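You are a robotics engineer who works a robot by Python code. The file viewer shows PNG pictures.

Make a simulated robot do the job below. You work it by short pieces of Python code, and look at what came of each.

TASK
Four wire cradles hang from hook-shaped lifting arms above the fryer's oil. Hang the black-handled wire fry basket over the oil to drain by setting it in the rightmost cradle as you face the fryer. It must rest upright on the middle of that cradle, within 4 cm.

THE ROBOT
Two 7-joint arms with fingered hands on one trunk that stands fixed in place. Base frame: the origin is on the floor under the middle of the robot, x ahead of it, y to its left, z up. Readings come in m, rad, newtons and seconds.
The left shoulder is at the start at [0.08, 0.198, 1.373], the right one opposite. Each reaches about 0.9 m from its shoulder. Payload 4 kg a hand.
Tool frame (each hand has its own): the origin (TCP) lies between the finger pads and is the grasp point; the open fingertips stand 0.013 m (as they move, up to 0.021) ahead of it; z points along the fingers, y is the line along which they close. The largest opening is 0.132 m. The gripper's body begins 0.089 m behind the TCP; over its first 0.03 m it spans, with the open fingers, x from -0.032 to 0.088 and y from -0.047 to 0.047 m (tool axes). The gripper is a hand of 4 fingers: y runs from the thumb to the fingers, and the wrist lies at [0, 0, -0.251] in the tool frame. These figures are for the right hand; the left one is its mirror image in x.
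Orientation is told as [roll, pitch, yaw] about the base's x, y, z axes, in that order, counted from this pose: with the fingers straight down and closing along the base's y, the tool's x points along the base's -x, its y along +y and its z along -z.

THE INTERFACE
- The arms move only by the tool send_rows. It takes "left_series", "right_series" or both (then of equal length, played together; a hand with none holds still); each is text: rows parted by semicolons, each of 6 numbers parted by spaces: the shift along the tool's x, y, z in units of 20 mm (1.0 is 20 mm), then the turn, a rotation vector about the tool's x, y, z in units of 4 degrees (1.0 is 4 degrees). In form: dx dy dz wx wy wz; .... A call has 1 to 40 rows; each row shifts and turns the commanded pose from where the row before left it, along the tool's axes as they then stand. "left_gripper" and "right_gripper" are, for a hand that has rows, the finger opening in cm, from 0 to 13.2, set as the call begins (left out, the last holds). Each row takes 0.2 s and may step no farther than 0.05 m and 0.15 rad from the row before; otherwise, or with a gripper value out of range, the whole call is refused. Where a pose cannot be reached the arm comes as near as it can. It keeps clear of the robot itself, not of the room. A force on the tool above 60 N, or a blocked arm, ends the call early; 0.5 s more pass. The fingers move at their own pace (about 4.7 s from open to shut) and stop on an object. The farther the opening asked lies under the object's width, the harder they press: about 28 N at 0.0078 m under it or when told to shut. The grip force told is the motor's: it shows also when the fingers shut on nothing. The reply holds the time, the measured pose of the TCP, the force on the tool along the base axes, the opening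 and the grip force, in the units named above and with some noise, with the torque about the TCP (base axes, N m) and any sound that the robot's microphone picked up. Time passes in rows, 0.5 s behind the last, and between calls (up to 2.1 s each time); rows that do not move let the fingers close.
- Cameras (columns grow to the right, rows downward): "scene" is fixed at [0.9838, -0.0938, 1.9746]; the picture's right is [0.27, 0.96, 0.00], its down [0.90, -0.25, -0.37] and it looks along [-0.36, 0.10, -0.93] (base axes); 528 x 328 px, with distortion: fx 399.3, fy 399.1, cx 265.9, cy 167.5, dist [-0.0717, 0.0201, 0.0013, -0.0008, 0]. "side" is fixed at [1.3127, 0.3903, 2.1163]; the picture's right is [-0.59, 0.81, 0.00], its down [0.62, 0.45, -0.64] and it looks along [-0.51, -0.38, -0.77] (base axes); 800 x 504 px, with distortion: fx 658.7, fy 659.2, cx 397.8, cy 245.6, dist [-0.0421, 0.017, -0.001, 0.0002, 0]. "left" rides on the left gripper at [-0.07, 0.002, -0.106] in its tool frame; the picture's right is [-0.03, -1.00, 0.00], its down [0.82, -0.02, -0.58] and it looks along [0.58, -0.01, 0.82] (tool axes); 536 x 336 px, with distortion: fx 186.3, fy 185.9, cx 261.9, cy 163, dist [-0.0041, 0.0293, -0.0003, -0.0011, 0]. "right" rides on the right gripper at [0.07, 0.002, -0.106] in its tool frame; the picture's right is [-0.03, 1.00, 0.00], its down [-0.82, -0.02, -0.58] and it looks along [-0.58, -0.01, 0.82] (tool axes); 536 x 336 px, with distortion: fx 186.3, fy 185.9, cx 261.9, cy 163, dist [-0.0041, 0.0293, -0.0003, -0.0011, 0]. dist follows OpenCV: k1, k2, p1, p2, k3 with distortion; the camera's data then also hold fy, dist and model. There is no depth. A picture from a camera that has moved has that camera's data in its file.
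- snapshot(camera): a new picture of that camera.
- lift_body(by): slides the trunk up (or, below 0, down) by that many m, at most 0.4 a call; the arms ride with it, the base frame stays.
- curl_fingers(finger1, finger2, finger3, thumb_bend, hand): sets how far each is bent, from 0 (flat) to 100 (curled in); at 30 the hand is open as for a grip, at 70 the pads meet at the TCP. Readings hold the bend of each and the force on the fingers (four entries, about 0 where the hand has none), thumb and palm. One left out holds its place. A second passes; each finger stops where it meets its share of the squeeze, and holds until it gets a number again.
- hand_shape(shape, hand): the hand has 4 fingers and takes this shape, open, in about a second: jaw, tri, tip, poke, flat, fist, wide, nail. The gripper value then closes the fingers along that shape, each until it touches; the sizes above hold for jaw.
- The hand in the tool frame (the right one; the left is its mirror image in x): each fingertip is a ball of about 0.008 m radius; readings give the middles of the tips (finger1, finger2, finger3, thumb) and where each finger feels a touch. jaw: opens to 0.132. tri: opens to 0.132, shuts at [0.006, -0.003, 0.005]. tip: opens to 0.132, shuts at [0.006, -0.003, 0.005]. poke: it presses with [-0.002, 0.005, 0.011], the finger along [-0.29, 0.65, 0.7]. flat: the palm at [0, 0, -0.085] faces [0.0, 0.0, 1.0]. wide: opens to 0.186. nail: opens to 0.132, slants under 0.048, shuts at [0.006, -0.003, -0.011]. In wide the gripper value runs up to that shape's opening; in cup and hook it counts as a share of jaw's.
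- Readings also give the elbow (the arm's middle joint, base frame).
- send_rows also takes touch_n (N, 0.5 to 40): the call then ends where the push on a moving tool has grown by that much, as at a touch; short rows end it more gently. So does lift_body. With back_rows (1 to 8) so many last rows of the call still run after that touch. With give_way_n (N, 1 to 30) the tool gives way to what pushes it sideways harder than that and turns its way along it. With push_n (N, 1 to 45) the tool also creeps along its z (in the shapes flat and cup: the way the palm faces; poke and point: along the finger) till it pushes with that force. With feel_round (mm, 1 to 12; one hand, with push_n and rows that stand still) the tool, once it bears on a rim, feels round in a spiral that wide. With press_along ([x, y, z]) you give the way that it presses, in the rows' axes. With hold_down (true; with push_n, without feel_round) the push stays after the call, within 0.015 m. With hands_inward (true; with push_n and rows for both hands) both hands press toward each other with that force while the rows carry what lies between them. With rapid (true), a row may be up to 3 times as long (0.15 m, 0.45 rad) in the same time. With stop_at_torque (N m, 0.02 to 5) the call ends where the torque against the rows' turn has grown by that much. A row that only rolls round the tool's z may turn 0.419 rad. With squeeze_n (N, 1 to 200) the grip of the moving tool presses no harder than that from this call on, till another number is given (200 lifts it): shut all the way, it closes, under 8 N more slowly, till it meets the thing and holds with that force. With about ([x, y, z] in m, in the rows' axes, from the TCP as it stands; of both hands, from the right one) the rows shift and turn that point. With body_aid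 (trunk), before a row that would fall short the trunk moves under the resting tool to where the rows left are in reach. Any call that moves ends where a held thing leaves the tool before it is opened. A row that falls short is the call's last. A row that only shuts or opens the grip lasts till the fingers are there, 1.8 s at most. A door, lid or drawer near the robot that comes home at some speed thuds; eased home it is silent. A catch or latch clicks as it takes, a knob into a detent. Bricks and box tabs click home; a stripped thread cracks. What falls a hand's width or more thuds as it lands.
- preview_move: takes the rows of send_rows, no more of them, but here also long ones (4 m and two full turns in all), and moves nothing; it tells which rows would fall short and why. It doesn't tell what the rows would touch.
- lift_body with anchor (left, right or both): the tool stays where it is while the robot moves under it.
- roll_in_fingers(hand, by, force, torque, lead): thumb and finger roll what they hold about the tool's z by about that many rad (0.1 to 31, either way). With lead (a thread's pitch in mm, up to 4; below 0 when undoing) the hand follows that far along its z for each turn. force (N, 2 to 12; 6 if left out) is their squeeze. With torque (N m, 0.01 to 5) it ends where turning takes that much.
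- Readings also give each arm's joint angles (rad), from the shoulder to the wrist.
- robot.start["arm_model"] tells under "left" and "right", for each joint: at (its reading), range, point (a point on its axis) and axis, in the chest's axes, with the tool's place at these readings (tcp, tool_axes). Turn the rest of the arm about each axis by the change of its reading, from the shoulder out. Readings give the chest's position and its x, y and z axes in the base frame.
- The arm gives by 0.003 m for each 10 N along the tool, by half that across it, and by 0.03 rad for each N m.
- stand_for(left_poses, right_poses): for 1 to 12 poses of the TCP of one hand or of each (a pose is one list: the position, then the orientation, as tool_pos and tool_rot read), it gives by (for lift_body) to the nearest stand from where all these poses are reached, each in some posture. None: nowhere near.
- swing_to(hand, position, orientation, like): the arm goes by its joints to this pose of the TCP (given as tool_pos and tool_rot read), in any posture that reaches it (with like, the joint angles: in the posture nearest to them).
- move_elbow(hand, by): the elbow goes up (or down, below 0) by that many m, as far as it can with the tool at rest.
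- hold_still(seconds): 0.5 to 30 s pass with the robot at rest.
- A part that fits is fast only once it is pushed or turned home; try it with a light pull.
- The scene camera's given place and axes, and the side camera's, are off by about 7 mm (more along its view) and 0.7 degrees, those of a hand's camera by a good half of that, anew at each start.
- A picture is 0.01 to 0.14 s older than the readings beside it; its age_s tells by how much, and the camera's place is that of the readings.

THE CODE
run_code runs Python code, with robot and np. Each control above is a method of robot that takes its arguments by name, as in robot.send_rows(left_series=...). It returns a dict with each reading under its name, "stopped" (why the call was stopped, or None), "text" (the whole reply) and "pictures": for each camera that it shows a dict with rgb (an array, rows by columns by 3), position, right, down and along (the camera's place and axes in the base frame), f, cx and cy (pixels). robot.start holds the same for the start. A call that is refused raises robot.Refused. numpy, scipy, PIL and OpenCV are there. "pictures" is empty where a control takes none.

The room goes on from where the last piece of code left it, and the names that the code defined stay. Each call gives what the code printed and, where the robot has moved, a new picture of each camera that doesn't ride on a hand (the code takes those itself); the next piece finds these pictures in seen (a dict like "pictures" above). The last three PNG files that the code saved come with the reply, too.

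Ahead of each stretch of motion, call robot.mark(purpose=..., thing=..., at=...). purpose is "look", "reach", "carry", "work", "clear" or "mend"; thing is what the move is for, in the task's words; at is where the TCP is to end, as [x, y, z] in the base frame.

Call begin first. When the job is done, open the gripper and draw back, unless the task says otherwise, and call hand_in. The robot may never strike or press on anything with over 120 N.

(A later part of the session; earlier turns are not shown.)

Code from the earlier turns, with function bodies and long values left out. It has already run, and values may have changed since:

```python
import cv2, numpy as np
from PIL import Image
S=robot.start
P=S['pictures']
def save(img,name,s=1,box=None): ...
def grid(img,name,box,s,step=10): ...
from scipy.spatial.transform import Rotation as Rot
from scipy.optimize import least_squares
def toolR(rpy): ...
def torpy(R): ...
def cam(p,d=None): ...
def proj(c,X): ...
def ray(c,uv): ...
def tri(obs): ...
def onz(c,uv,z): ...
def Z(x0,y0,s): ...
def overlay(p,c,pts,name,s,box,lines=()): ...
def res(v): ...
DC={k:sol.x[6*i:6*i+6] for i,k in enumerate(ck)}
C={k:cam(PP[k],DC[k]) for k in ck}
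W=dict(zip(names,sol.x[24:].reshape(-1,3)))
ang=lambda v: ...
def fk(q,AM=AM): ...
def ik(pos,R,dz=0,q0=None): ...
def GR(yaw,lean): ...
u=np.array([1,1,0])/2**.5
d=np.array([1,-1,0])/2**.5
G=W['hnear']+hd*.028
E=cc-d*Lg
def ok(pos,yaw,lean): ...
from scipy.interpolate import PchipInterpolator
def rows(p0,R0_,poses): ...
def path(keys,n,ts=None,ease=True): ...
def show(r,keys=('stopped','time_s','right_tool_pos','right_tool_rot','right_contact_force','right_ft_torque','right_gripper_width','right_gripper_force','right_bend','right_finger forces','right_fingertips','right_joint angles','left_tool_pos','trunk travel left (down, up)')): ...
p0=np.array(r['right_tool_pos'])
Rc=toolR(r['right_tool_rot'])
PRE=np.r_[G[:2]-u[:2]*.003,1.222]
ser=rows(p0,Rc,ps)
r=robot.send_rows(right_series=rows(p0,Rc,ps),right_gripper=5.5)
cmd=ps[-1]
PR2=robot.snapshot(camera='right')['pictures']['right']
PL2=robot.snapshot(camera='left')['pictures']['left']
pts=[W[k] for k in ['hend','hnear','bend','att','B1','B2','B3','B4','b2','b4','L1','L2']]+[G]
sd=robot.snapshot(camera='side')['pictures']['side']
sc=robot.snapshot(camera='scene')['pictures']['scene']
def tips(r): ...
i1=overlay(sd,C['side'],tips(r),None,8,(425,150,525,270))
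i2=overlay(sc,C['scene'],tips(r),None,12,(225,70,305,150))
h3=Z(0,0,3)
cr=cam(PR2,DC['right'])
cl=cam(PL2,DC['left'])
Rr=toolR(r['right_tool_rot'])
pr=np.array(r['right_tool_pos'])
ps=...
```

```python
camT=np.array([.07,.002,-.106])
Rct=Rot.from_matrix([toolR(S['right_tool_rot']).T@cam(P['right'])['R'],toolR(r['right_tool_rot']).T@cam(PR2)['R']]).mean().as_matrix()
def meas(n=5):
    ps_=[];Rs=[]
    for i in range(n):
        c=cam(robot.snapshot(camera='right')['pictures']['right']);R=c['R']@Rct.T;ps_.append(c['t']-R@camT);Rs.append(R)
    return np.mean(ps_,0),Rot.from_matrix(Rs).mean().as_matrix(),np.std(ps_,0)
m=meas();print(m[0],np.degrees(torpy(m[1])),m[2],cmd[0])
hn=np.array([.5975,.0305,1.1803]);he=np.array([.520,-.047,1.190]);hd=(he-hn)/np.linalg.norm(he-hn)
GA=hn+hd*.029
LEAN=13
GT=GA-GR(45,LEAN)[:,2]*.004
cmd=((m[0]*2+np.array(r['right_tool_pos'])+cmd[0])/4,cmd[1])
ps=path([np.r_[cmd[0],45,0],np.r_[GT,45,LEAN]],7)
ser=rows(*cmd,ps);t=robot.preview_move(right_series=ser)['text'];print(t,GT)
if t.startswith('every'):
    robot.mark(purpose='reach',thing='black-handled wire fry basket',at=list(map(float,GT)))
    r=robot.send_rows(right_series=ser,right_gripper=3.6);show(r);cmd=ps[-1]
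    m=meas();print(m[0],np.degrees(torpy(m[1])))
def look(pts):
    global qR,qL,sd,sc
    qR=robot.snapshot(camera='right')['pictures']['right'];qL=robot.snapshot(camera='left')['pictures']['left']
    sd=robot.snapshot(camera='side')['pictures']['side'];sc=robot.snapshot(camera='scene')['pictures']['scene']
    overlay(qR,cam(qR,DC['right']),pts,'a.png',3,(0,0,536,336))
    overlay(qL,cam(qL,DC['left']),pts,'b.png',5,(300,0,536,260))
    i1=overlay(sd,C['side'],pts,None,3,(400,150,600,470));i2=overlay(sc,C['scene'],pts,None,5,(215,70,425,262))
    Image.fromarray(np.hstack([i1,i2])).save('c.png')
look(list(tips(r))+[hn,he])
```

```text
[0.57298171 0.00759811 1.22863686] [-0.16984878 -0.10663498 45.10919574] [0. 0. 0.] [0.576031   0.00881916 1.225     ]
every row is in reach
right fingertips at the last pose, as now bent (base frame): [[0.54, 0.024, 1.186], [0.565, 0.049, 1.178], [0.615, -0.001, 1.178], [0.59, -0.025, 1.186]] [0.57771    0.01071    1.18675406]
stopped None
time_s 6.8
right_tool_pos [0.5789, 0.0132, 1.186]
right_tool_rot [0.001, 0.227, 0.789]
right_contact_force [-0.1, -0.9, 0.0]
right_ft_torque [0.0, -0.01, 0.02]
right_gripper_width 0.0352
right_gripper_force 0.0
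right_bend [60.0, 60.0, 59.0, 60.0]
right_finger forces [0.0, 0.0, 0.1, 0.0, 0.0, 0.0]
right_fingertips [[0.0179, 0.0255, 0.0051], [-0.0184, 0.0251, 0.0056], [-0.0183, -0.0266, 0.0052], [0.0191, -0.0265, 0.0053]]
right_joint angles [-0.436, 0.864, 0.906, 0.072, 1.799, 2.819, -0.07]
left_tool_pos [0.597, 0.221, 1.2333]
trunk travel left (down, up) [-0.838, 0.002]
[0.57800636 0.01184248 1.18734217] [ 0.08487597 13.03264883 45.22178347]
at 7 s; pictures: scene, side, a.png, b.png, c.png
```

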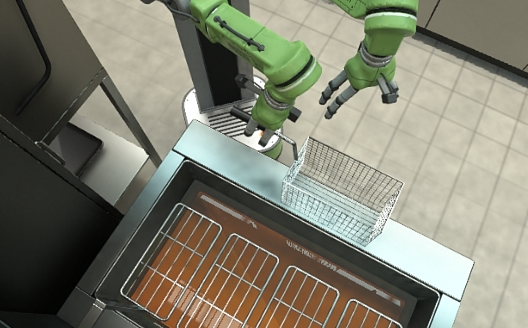

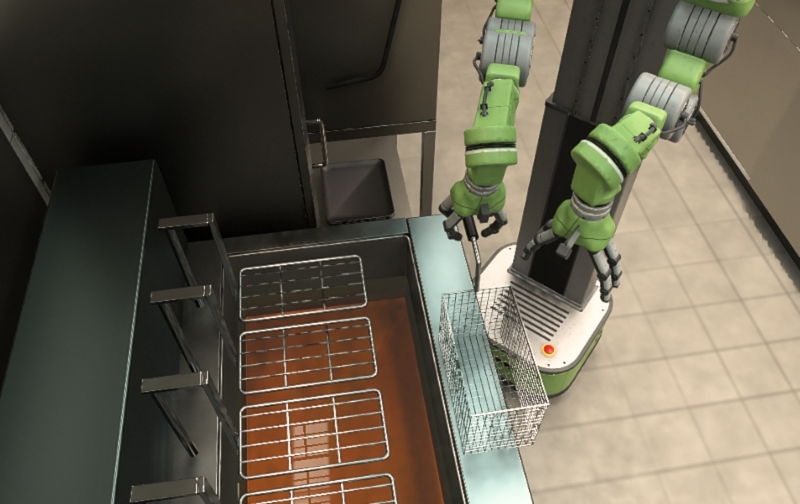

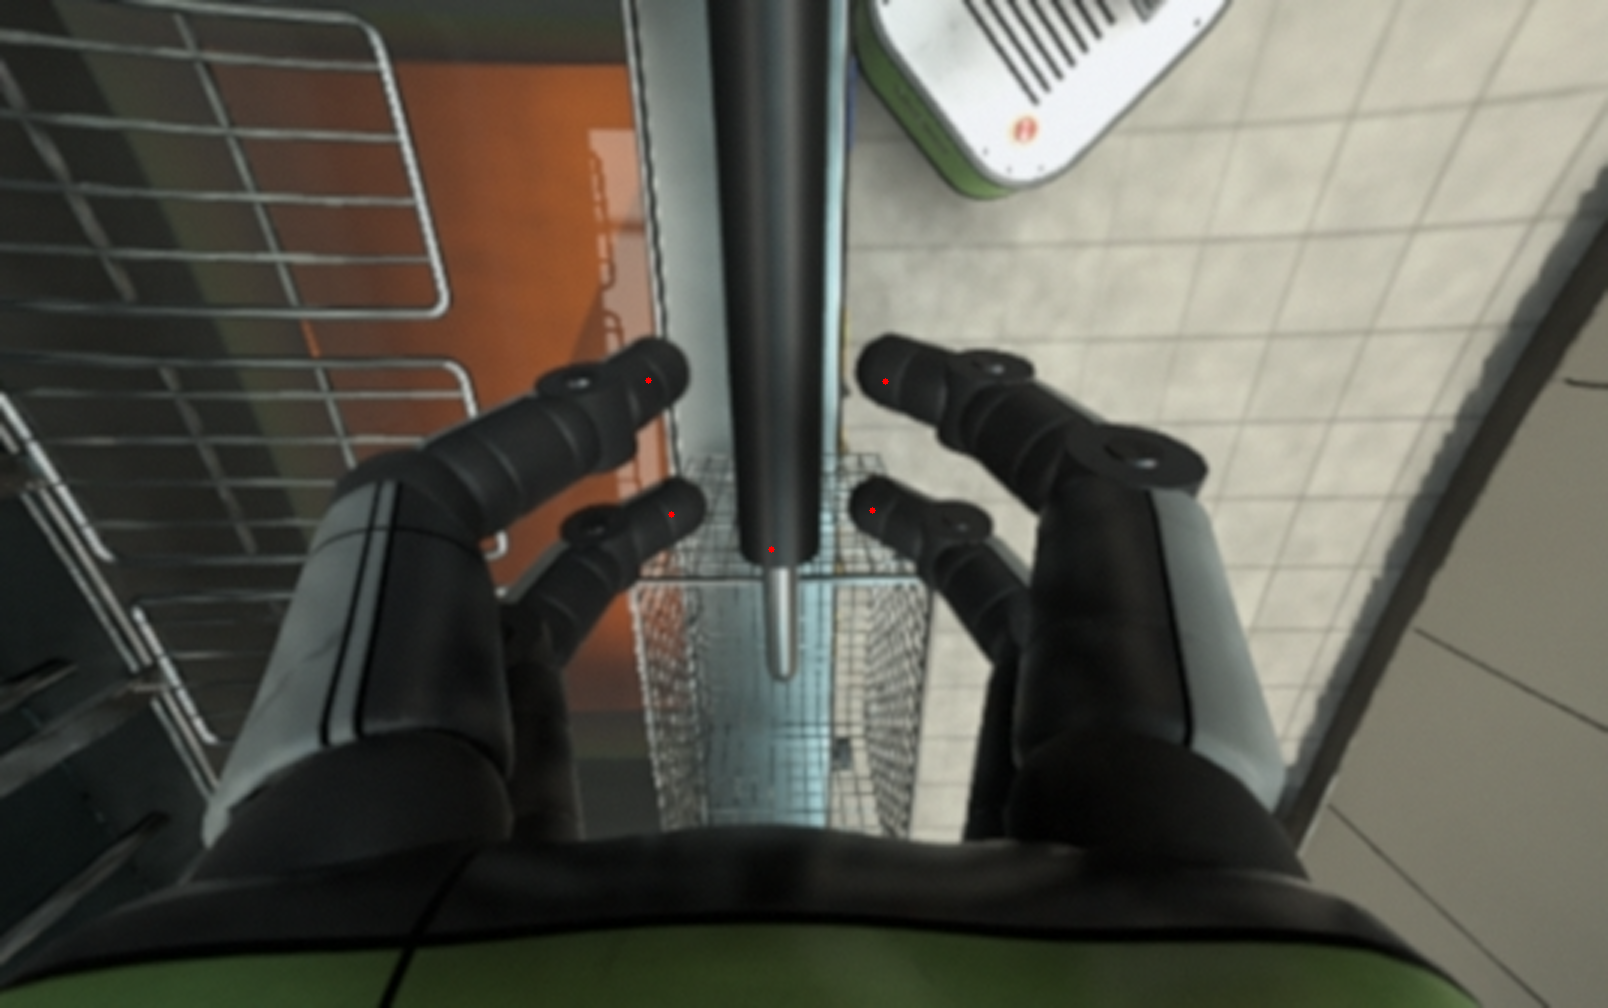

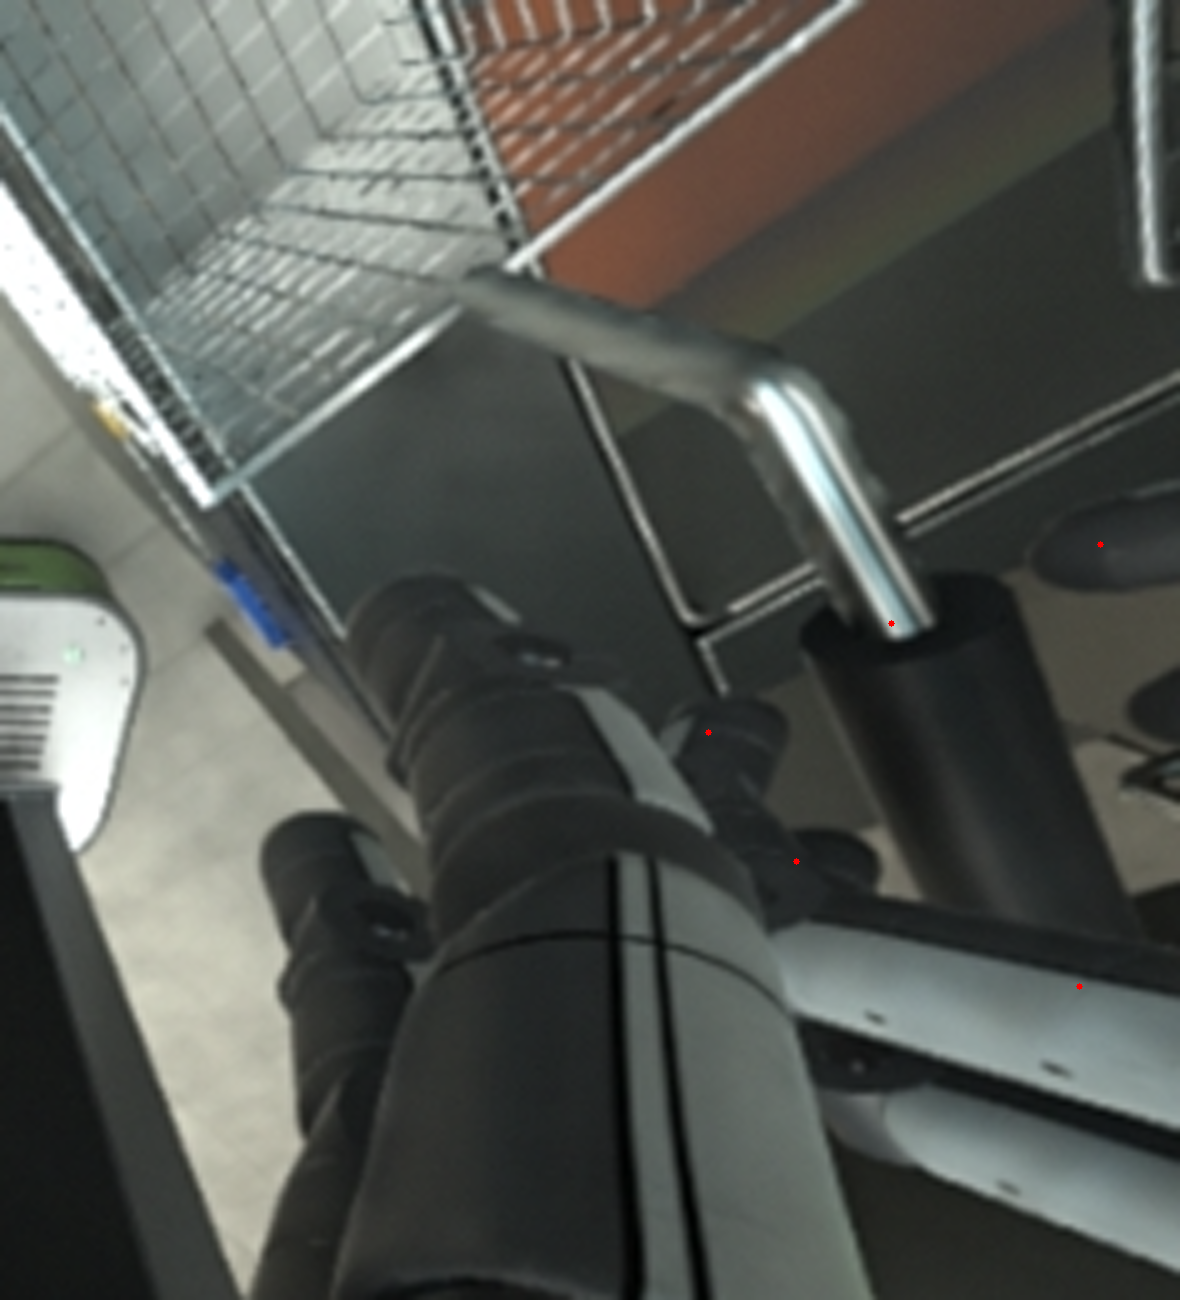

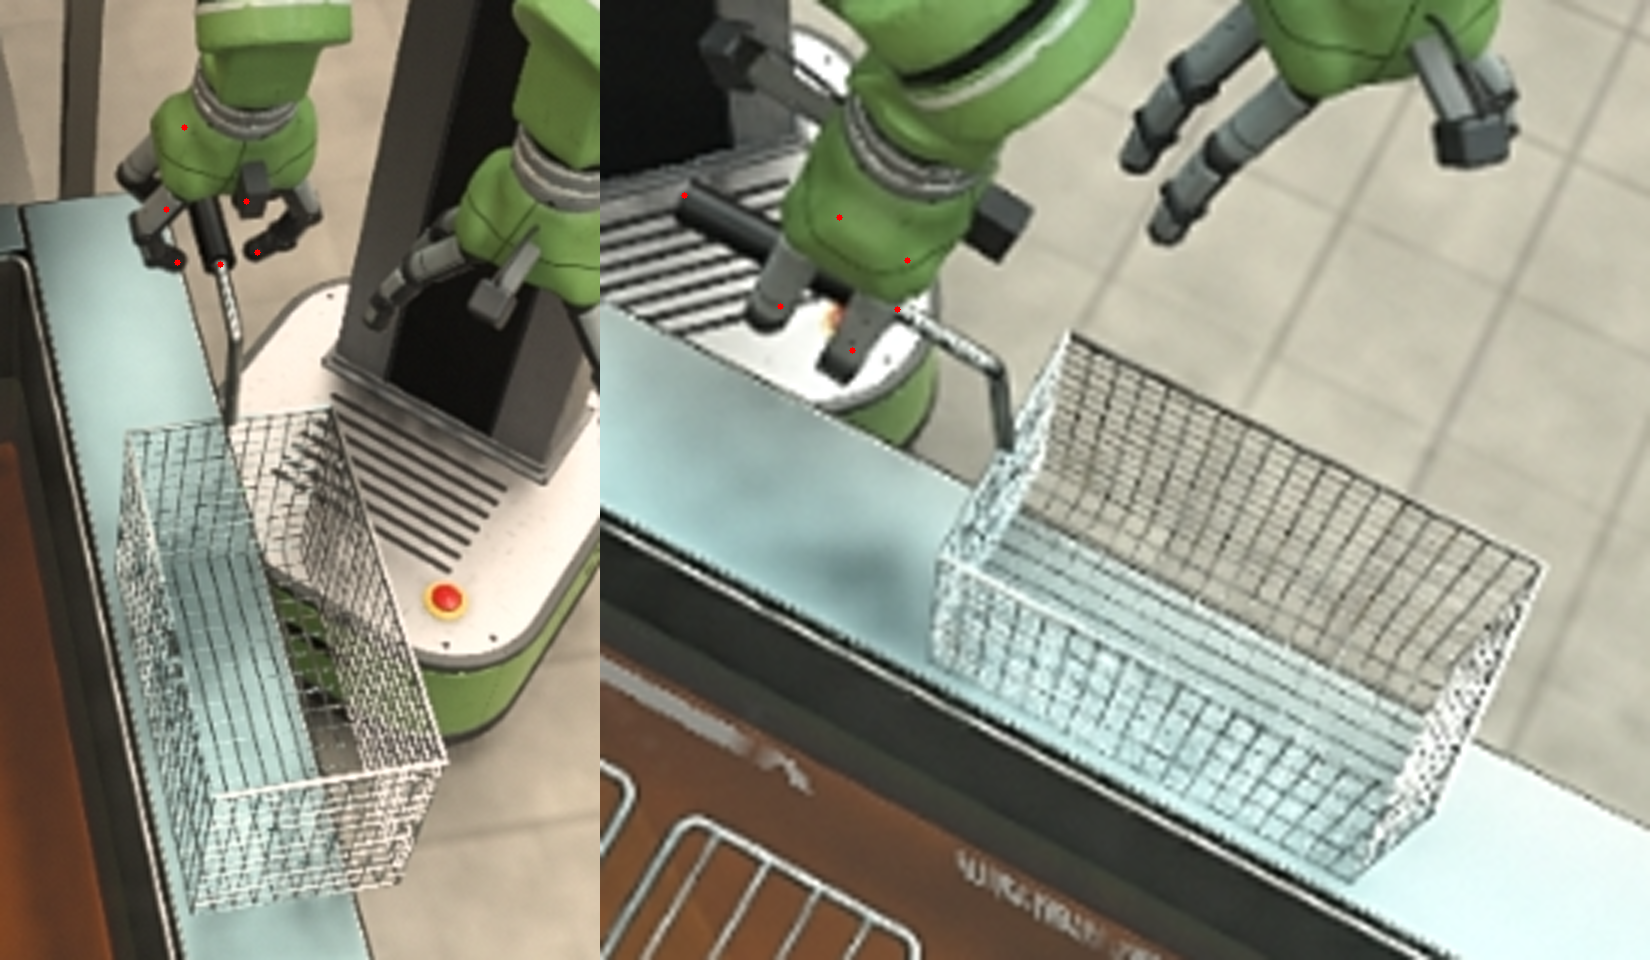

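```python
l5=Z(300,0,5)
c1=cam(qR,DC['right']);c2=cam(qL,DC['left'])
a=tri([(c1,h3(877,504)),(c2,l5(735,738))]);b=tri([(c1,h3(680,506)),(c2,l5(1095,545))]);h=tri([(c1,h3(779,548)),(c2,l5(908,612))])
print(a,b,(a+b)/2,h,np.linalg.norm(a-b))
def edges(img,row,c0=259,w=30):
    g=img[row-1:row+2].astype(float).mean((0,2));dg=np.diff(g)
    def pk(lo,hi,sg):
        i=lo+np.argmax(sg*dg[lo:hi]);ww=np.clip(sg*dg[i-2:i+3],0,None);return (ww*np.arange(i-2,i+3)).sum()/ww.sum()+.5
    return pk(c0-w,c0-7,-1),pk(c0+7,c0+19,1)
obs=[]
for pic,rws in [(PR2,range(18,112,8)),(qR,range(60,150,8))]:
    c=cam(pic,DC['right'])
    for row in rws:
        e=edges(pic['rgb'],row,w=24);obs+=[(c,(e[0],row)),(c,(e[1],row))]
for uv in [l5(815,680),l5(860,770),l5(905,860),l5(1025,630),l5(1060,725)]: obs.append((c2,uv))
def f(v):
    A=hn+d*v[0]+[0,0,v[1]];B=he+d*v[2]+[0,0,v[3]];ax=(B-A)/np.linalg.norm(B-A);o=[]
    for c,uv in obs:
        n=np.cross(ray(c,uv),ax);n/=np.linalg.norm(n);o.append(abs(n@(A-c['t']))-v[4])
    return np.array(o)*1000
s=least_squares(f,[0,0,0,0,.01]);print(s.x.round(4),s.fun.round(1))
print(tips(r).round(4))
```

```text
[0.57163442 0.04055026 1.17901016] [0.60799492 0.00612583 1.17538291] [0.58981467 0.02333804 1.17719654] [0.59784831 0.03091268 1.18040567] 0.05020243029840553
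[-0.0022  0.0055 -0.0028  0.0014  0.0102] [ 0.1  0.1  0.1  0.2  0.1  0.1  0.   0.1  0.1  0.   0.1  0.  -0.   0.
  0.   0.  -0.1  0.  -0.1 -0.  -0.   0.1 -0.   0.1 -0.  -0.1 -0.  -0.1
 -0.  -0.2 -0.  -0.2  0.  -0.1 -0.1 -0.1 -0.  -0.1 -0.  -0.1  0.  -0.1
 -0.1 -0.  -0.1 -0.1 -0.2 -0.   0.4  0.1 -0.   0.3  0.3]
[[ 0.5477  0.018   1.1851]
 [ 0.5728  0.0427  1.1764]
 [ 0.6095  0.0063  1.1768]
 [ 0.5837 -0.0195  1.1851]]
at 7 s; pictures: none, as the robot has not moved
```

```python
GT2=GT+[0,0,.0015]
robot.mark(purpose='reach',thing='black-handled wire fry basket',at=list(map(float,GT2)))
ps=[(GT2,GR(45,LEAN))]*6
r=robot.send_rows(right_series=rows(*cmd,ps),right_gripper=0);cmd=ps[-1];print(r['text'])
rg=r;PRg=robot.snapshot(camera='right')['pictures']['right'];PLg=robot.snapshot(camera='left')['pictures']['left']
Rg=toolR(r['right_tool_rot']);pg=np.array(r['right_tool_pos'])
BP=np.array([W[k] for k in ['B1','B2','B3','B4','bend']]+[W[k]*[1,1,0]+[0,0,.936] for k in ['B1','B2','B3','B4']]+[hn])
BT=(BP-pg)@Rg
def bpts(r): return np.array(r['right_tool_pos'])+BT@toolR(r['right_tool_rot']).T
if r['stopped'] is None and r['right_gripper_force']>20 and .012<r['right_gripper_width']<.024 and min(r['right_finger forces'][:4])>4:
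    T1=GT2+[.003,0,.015]
    robot.mark(purpose='carry',thing='black-handled wire fry basket',at=list(map(float,T1)))
    ps=path([np.r_[GT2,45,LEAN],np.r_[T1,45,LEAN-2]],6)
    r=robot.send_rows(right_series=rows(*cmd,ps));cmd=ps[-1];show(r)
look(list(bpts(r)))
```

```text
time_s: 9.1
left_tool_pos: [0.5972, 0.221, 1.2333]
left_tool_rot: [0.0, 0.001, 0.001]
left_contact_force: [-0.8, -0.2, 0.9]
left_mean force: [-0.02, -0.09, -0.18]
left_ft_torque: [-0.02, -0.02, -0.02]
left_gripper_width: 0.1321
left_gripper_force: 0.1
left_shape: jaw
left_bend: [30.0, 30.0, 30.0, 30.0]
left_finger forces: [0.1, 0.0, 0.1, 0.0, 0.0, 0.0]
left_fingertips: [[-0.0175, 0.0743, 0.0051], [0.0182, 0.0734, 0.0043], [0.0188, -0.0739, 0.0048], [-0.018, -0.0746, 0.005]]
left_joint angles: [0.044, 0.534, 1.473, 0.017, 1.969, 2.728, -2.786]
left_elbow: [0.3033, 0.2083, 1.3856]
right_tool_pos: [0.579, 0.0139, 1.188]
right_tool_rot: [0.003, 0.233, 0.787]
right_contact_force: [-1.1, -0.9, -1.0]
right_mean force: [-0.11, -0.17, 0.11]
right_ft_torque: [-0.11, 0.13, 0.03]
right_gripper_width: 0.016
right_gripper_force: 27.7
right_shape: jaw
right_bend: [66.0, 65.0, 66.0, 66.0]
right_finger forces: [25.6, 24.6, 24.4, 0.0, 25.7, 0.0]
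right_fingertips: [[0.0179, 0.0155, 0.0053], [-0.0178, 0.0158, 0.0051], [-0.0182, -0.0137, 0.0054], [0.0195, -0.0129, 0.0043]]
right_touch: [[0.0184, 0.0124, 0.0061], [-0.0184, 0.0117, 0.0041], [-0.0177, -0.01, 0.0037], [0.0186, -0.0096, 0.0053]]
right_joint angles: [-0.438, 0.874, 0.904, 0.061, 1.796, 2.822, -0.07]
right_elbow: [0.3394, -0.077, 1.3911]
right joints allow a turn about the tool's z of: [2.967, -2.967]
trunk travel left (down, up): [-0.838, 0.002]
chest position: [0.006, 0.0021, 1.4271]
chest axes: [[1.0, 0.0, -0.0039], [0.0, 1.0, -0.0009], [0.0039, 0.0009, 1.0]]
at 9 s; pictures: scene, side, a.png, b.png, c.png
```

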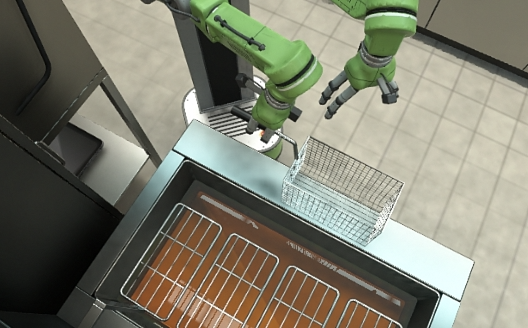

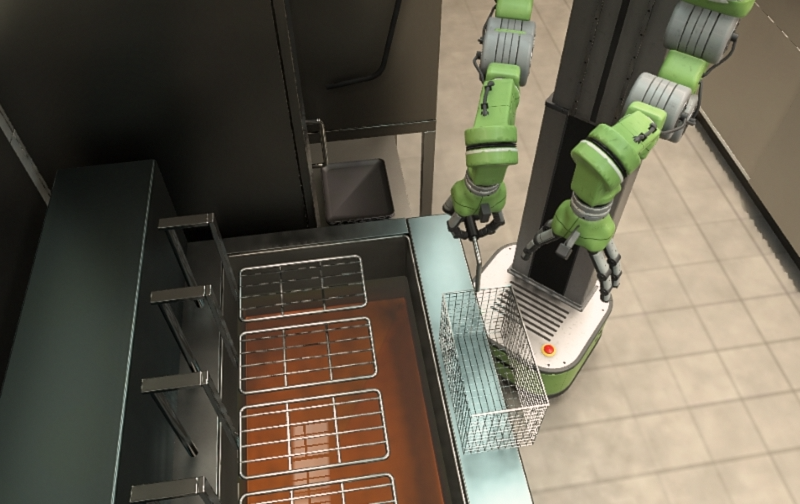

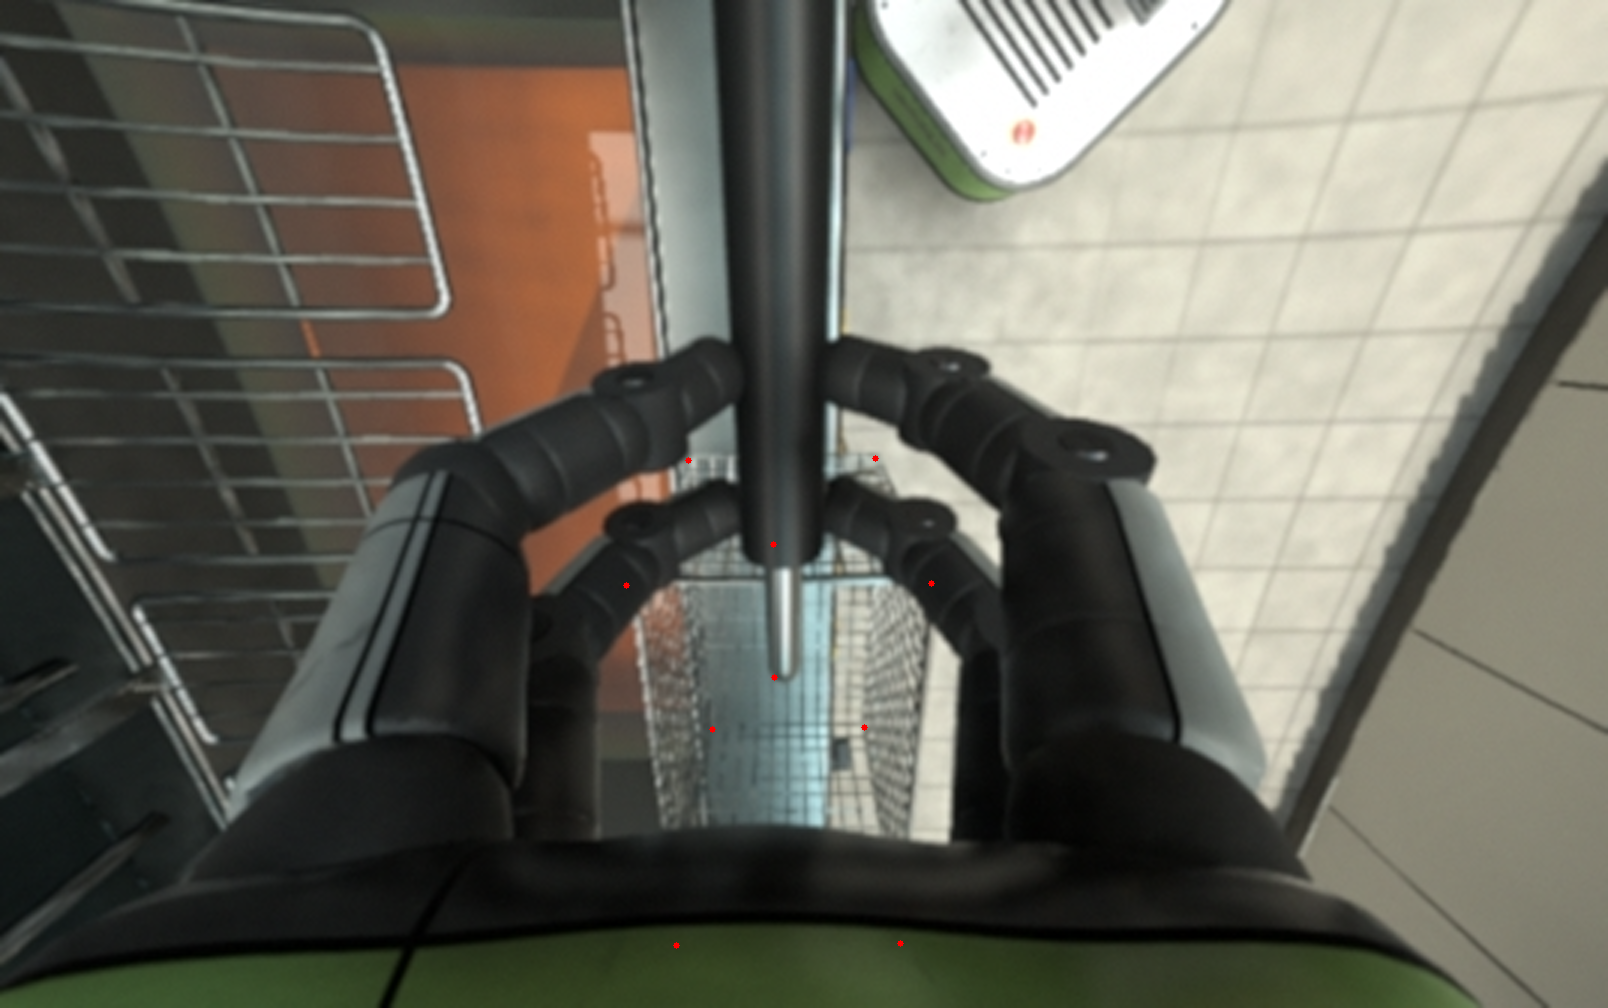

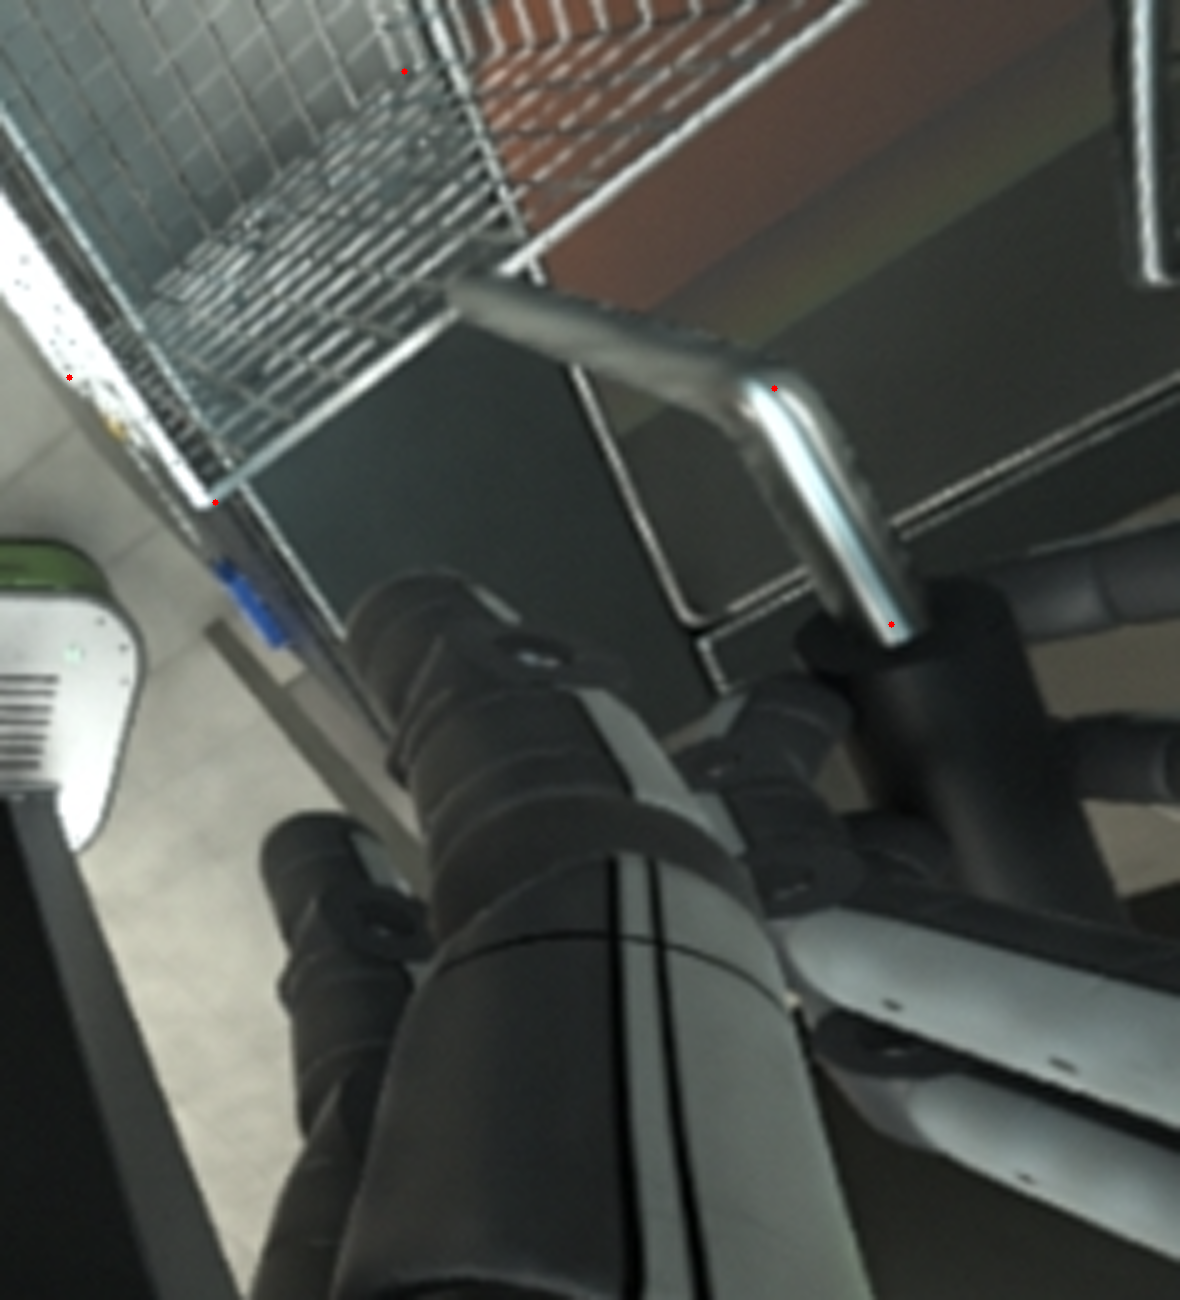

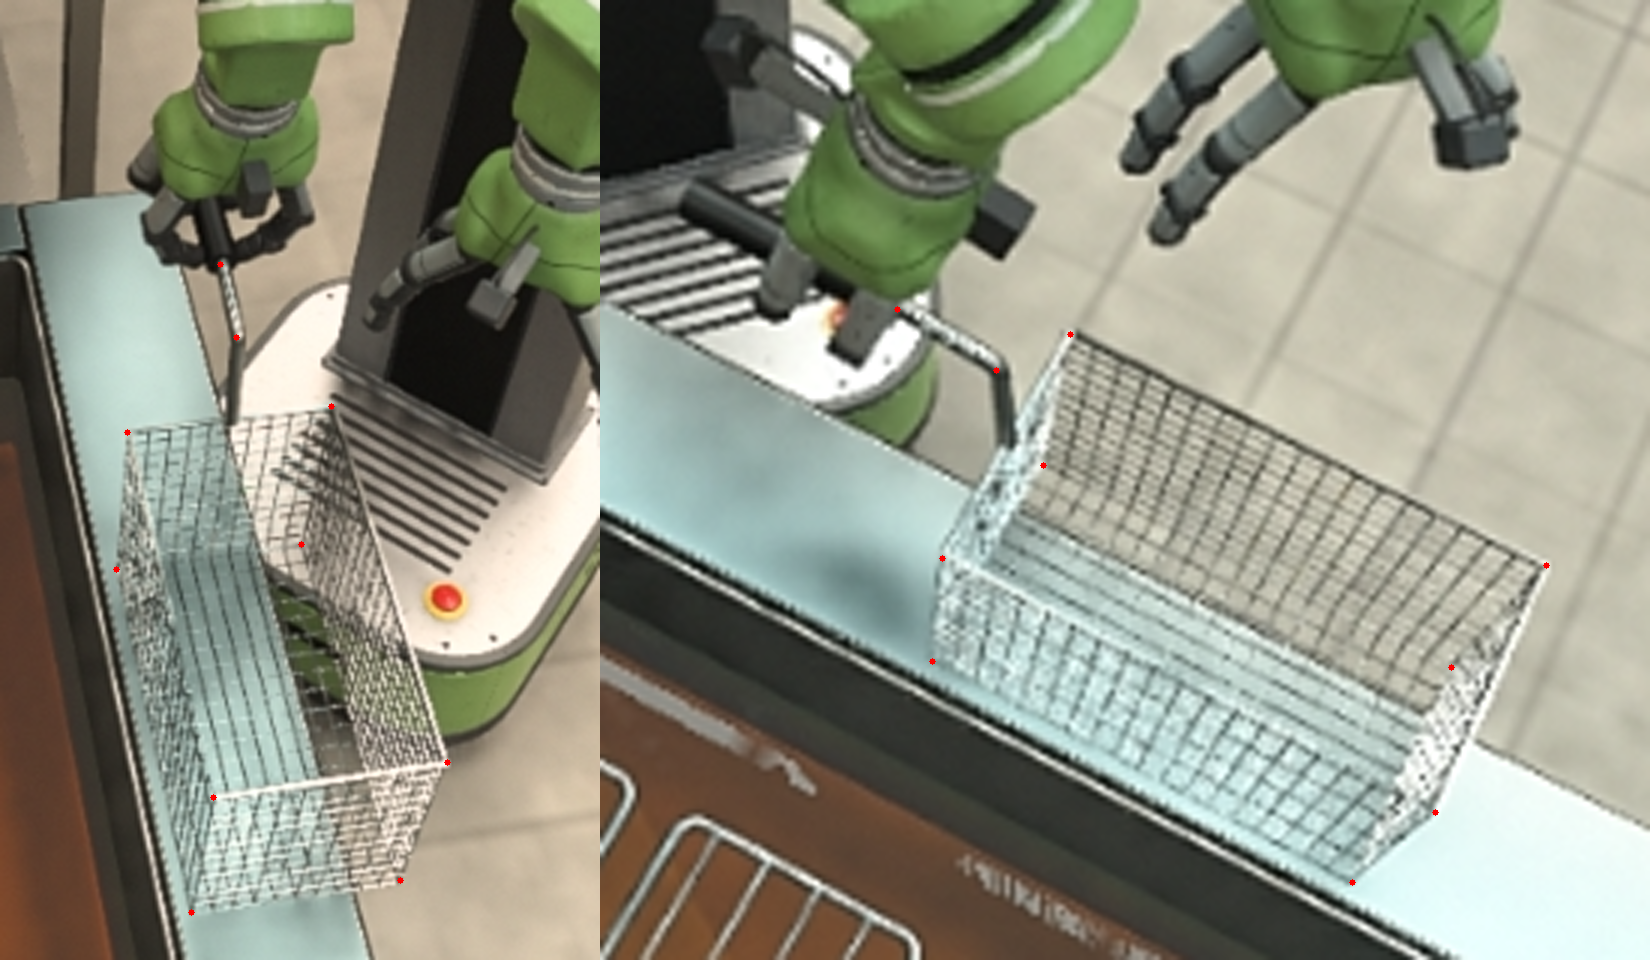

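```python
T1=GT2+[.012,-.004,.035]
ps=path([np.r_[GT2,45,LEAN],np.r_[GT2+[.002,0,.016],45,LEAN-1.5],np.r_[T1,45,LEAN-3]],7)
ser=rows(*cmd,ps);t=robot.preview_move(right_series=ser)['text'];print(t)
if t.startswith('every'):
    robot.mark(purpose='carry',thing='black-handled wire fry basket',at=list(map(float,T1)))
    r=robot.send_rows(right_series=ser);cmd=ps[-1];show(r);print(r.get('right_touch'))
    look(list(bpts(r)));print(bpts(r).round(3))
```

```text
every row is in reach
right fingertips at the last pose, as now bent (base frame): [[0.565, 0.007, 1.221], [0.59, 0.032, 1.215], [0.612, 0.011, 1.215], [0.585, -0.014, 1.223]]
stopped stopped in row 7 (right hand): the held thing left the tool; the commanded pose is now the measured one
time_s 11.4
right_tool_pos [0.5915, 0.0088, 1.2237]
right_tool_rot [0.002, 0.173, 0.785]
right_contact_force [-0.2, 0.6, 0.6]
right_ft_torque [0.03, -0.01, 0.0]
right_gripper_width 0.0037
right_gripper_force 0.0
right_bend [71.0, 70.0, 71.0, 69.0]
right_finger forces [0.0, 0.0, 0.1, 0.1, 0.0, 0.0]
right_fingertips [[0.0175, 0.0074, 0.0045], [-0.0182, 0.008, 0.0033], [-0.0188, -0.0056, 0.004], [0.0186, -0.0081, 0.004]]
right_joint angles [-0.412, 0.932, 0.927, 0.037, 1.801, 2.834, -0.101]
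left_tool_pos [0.5974, 0.221, 1.2331]
trunk travel left (down, up) [-0.837, 0.003]
None
[[0.612 0.119 1.142]
 [0.705 0.025 1.141]
 [0.787 0.295 1.157]
 [0.881 0.2   1.157]
 [0.648 0.061 1.211]
 [0.619 0.125 0.977]
 [0.712 0.032 0.977]
 [0.794 0.302 0.992]
 [0.888 0.207 0.992]
 [0.61  0.026 1.218]]
at 11 s; pictures: scene, side, a.png, b.png, c.png
```

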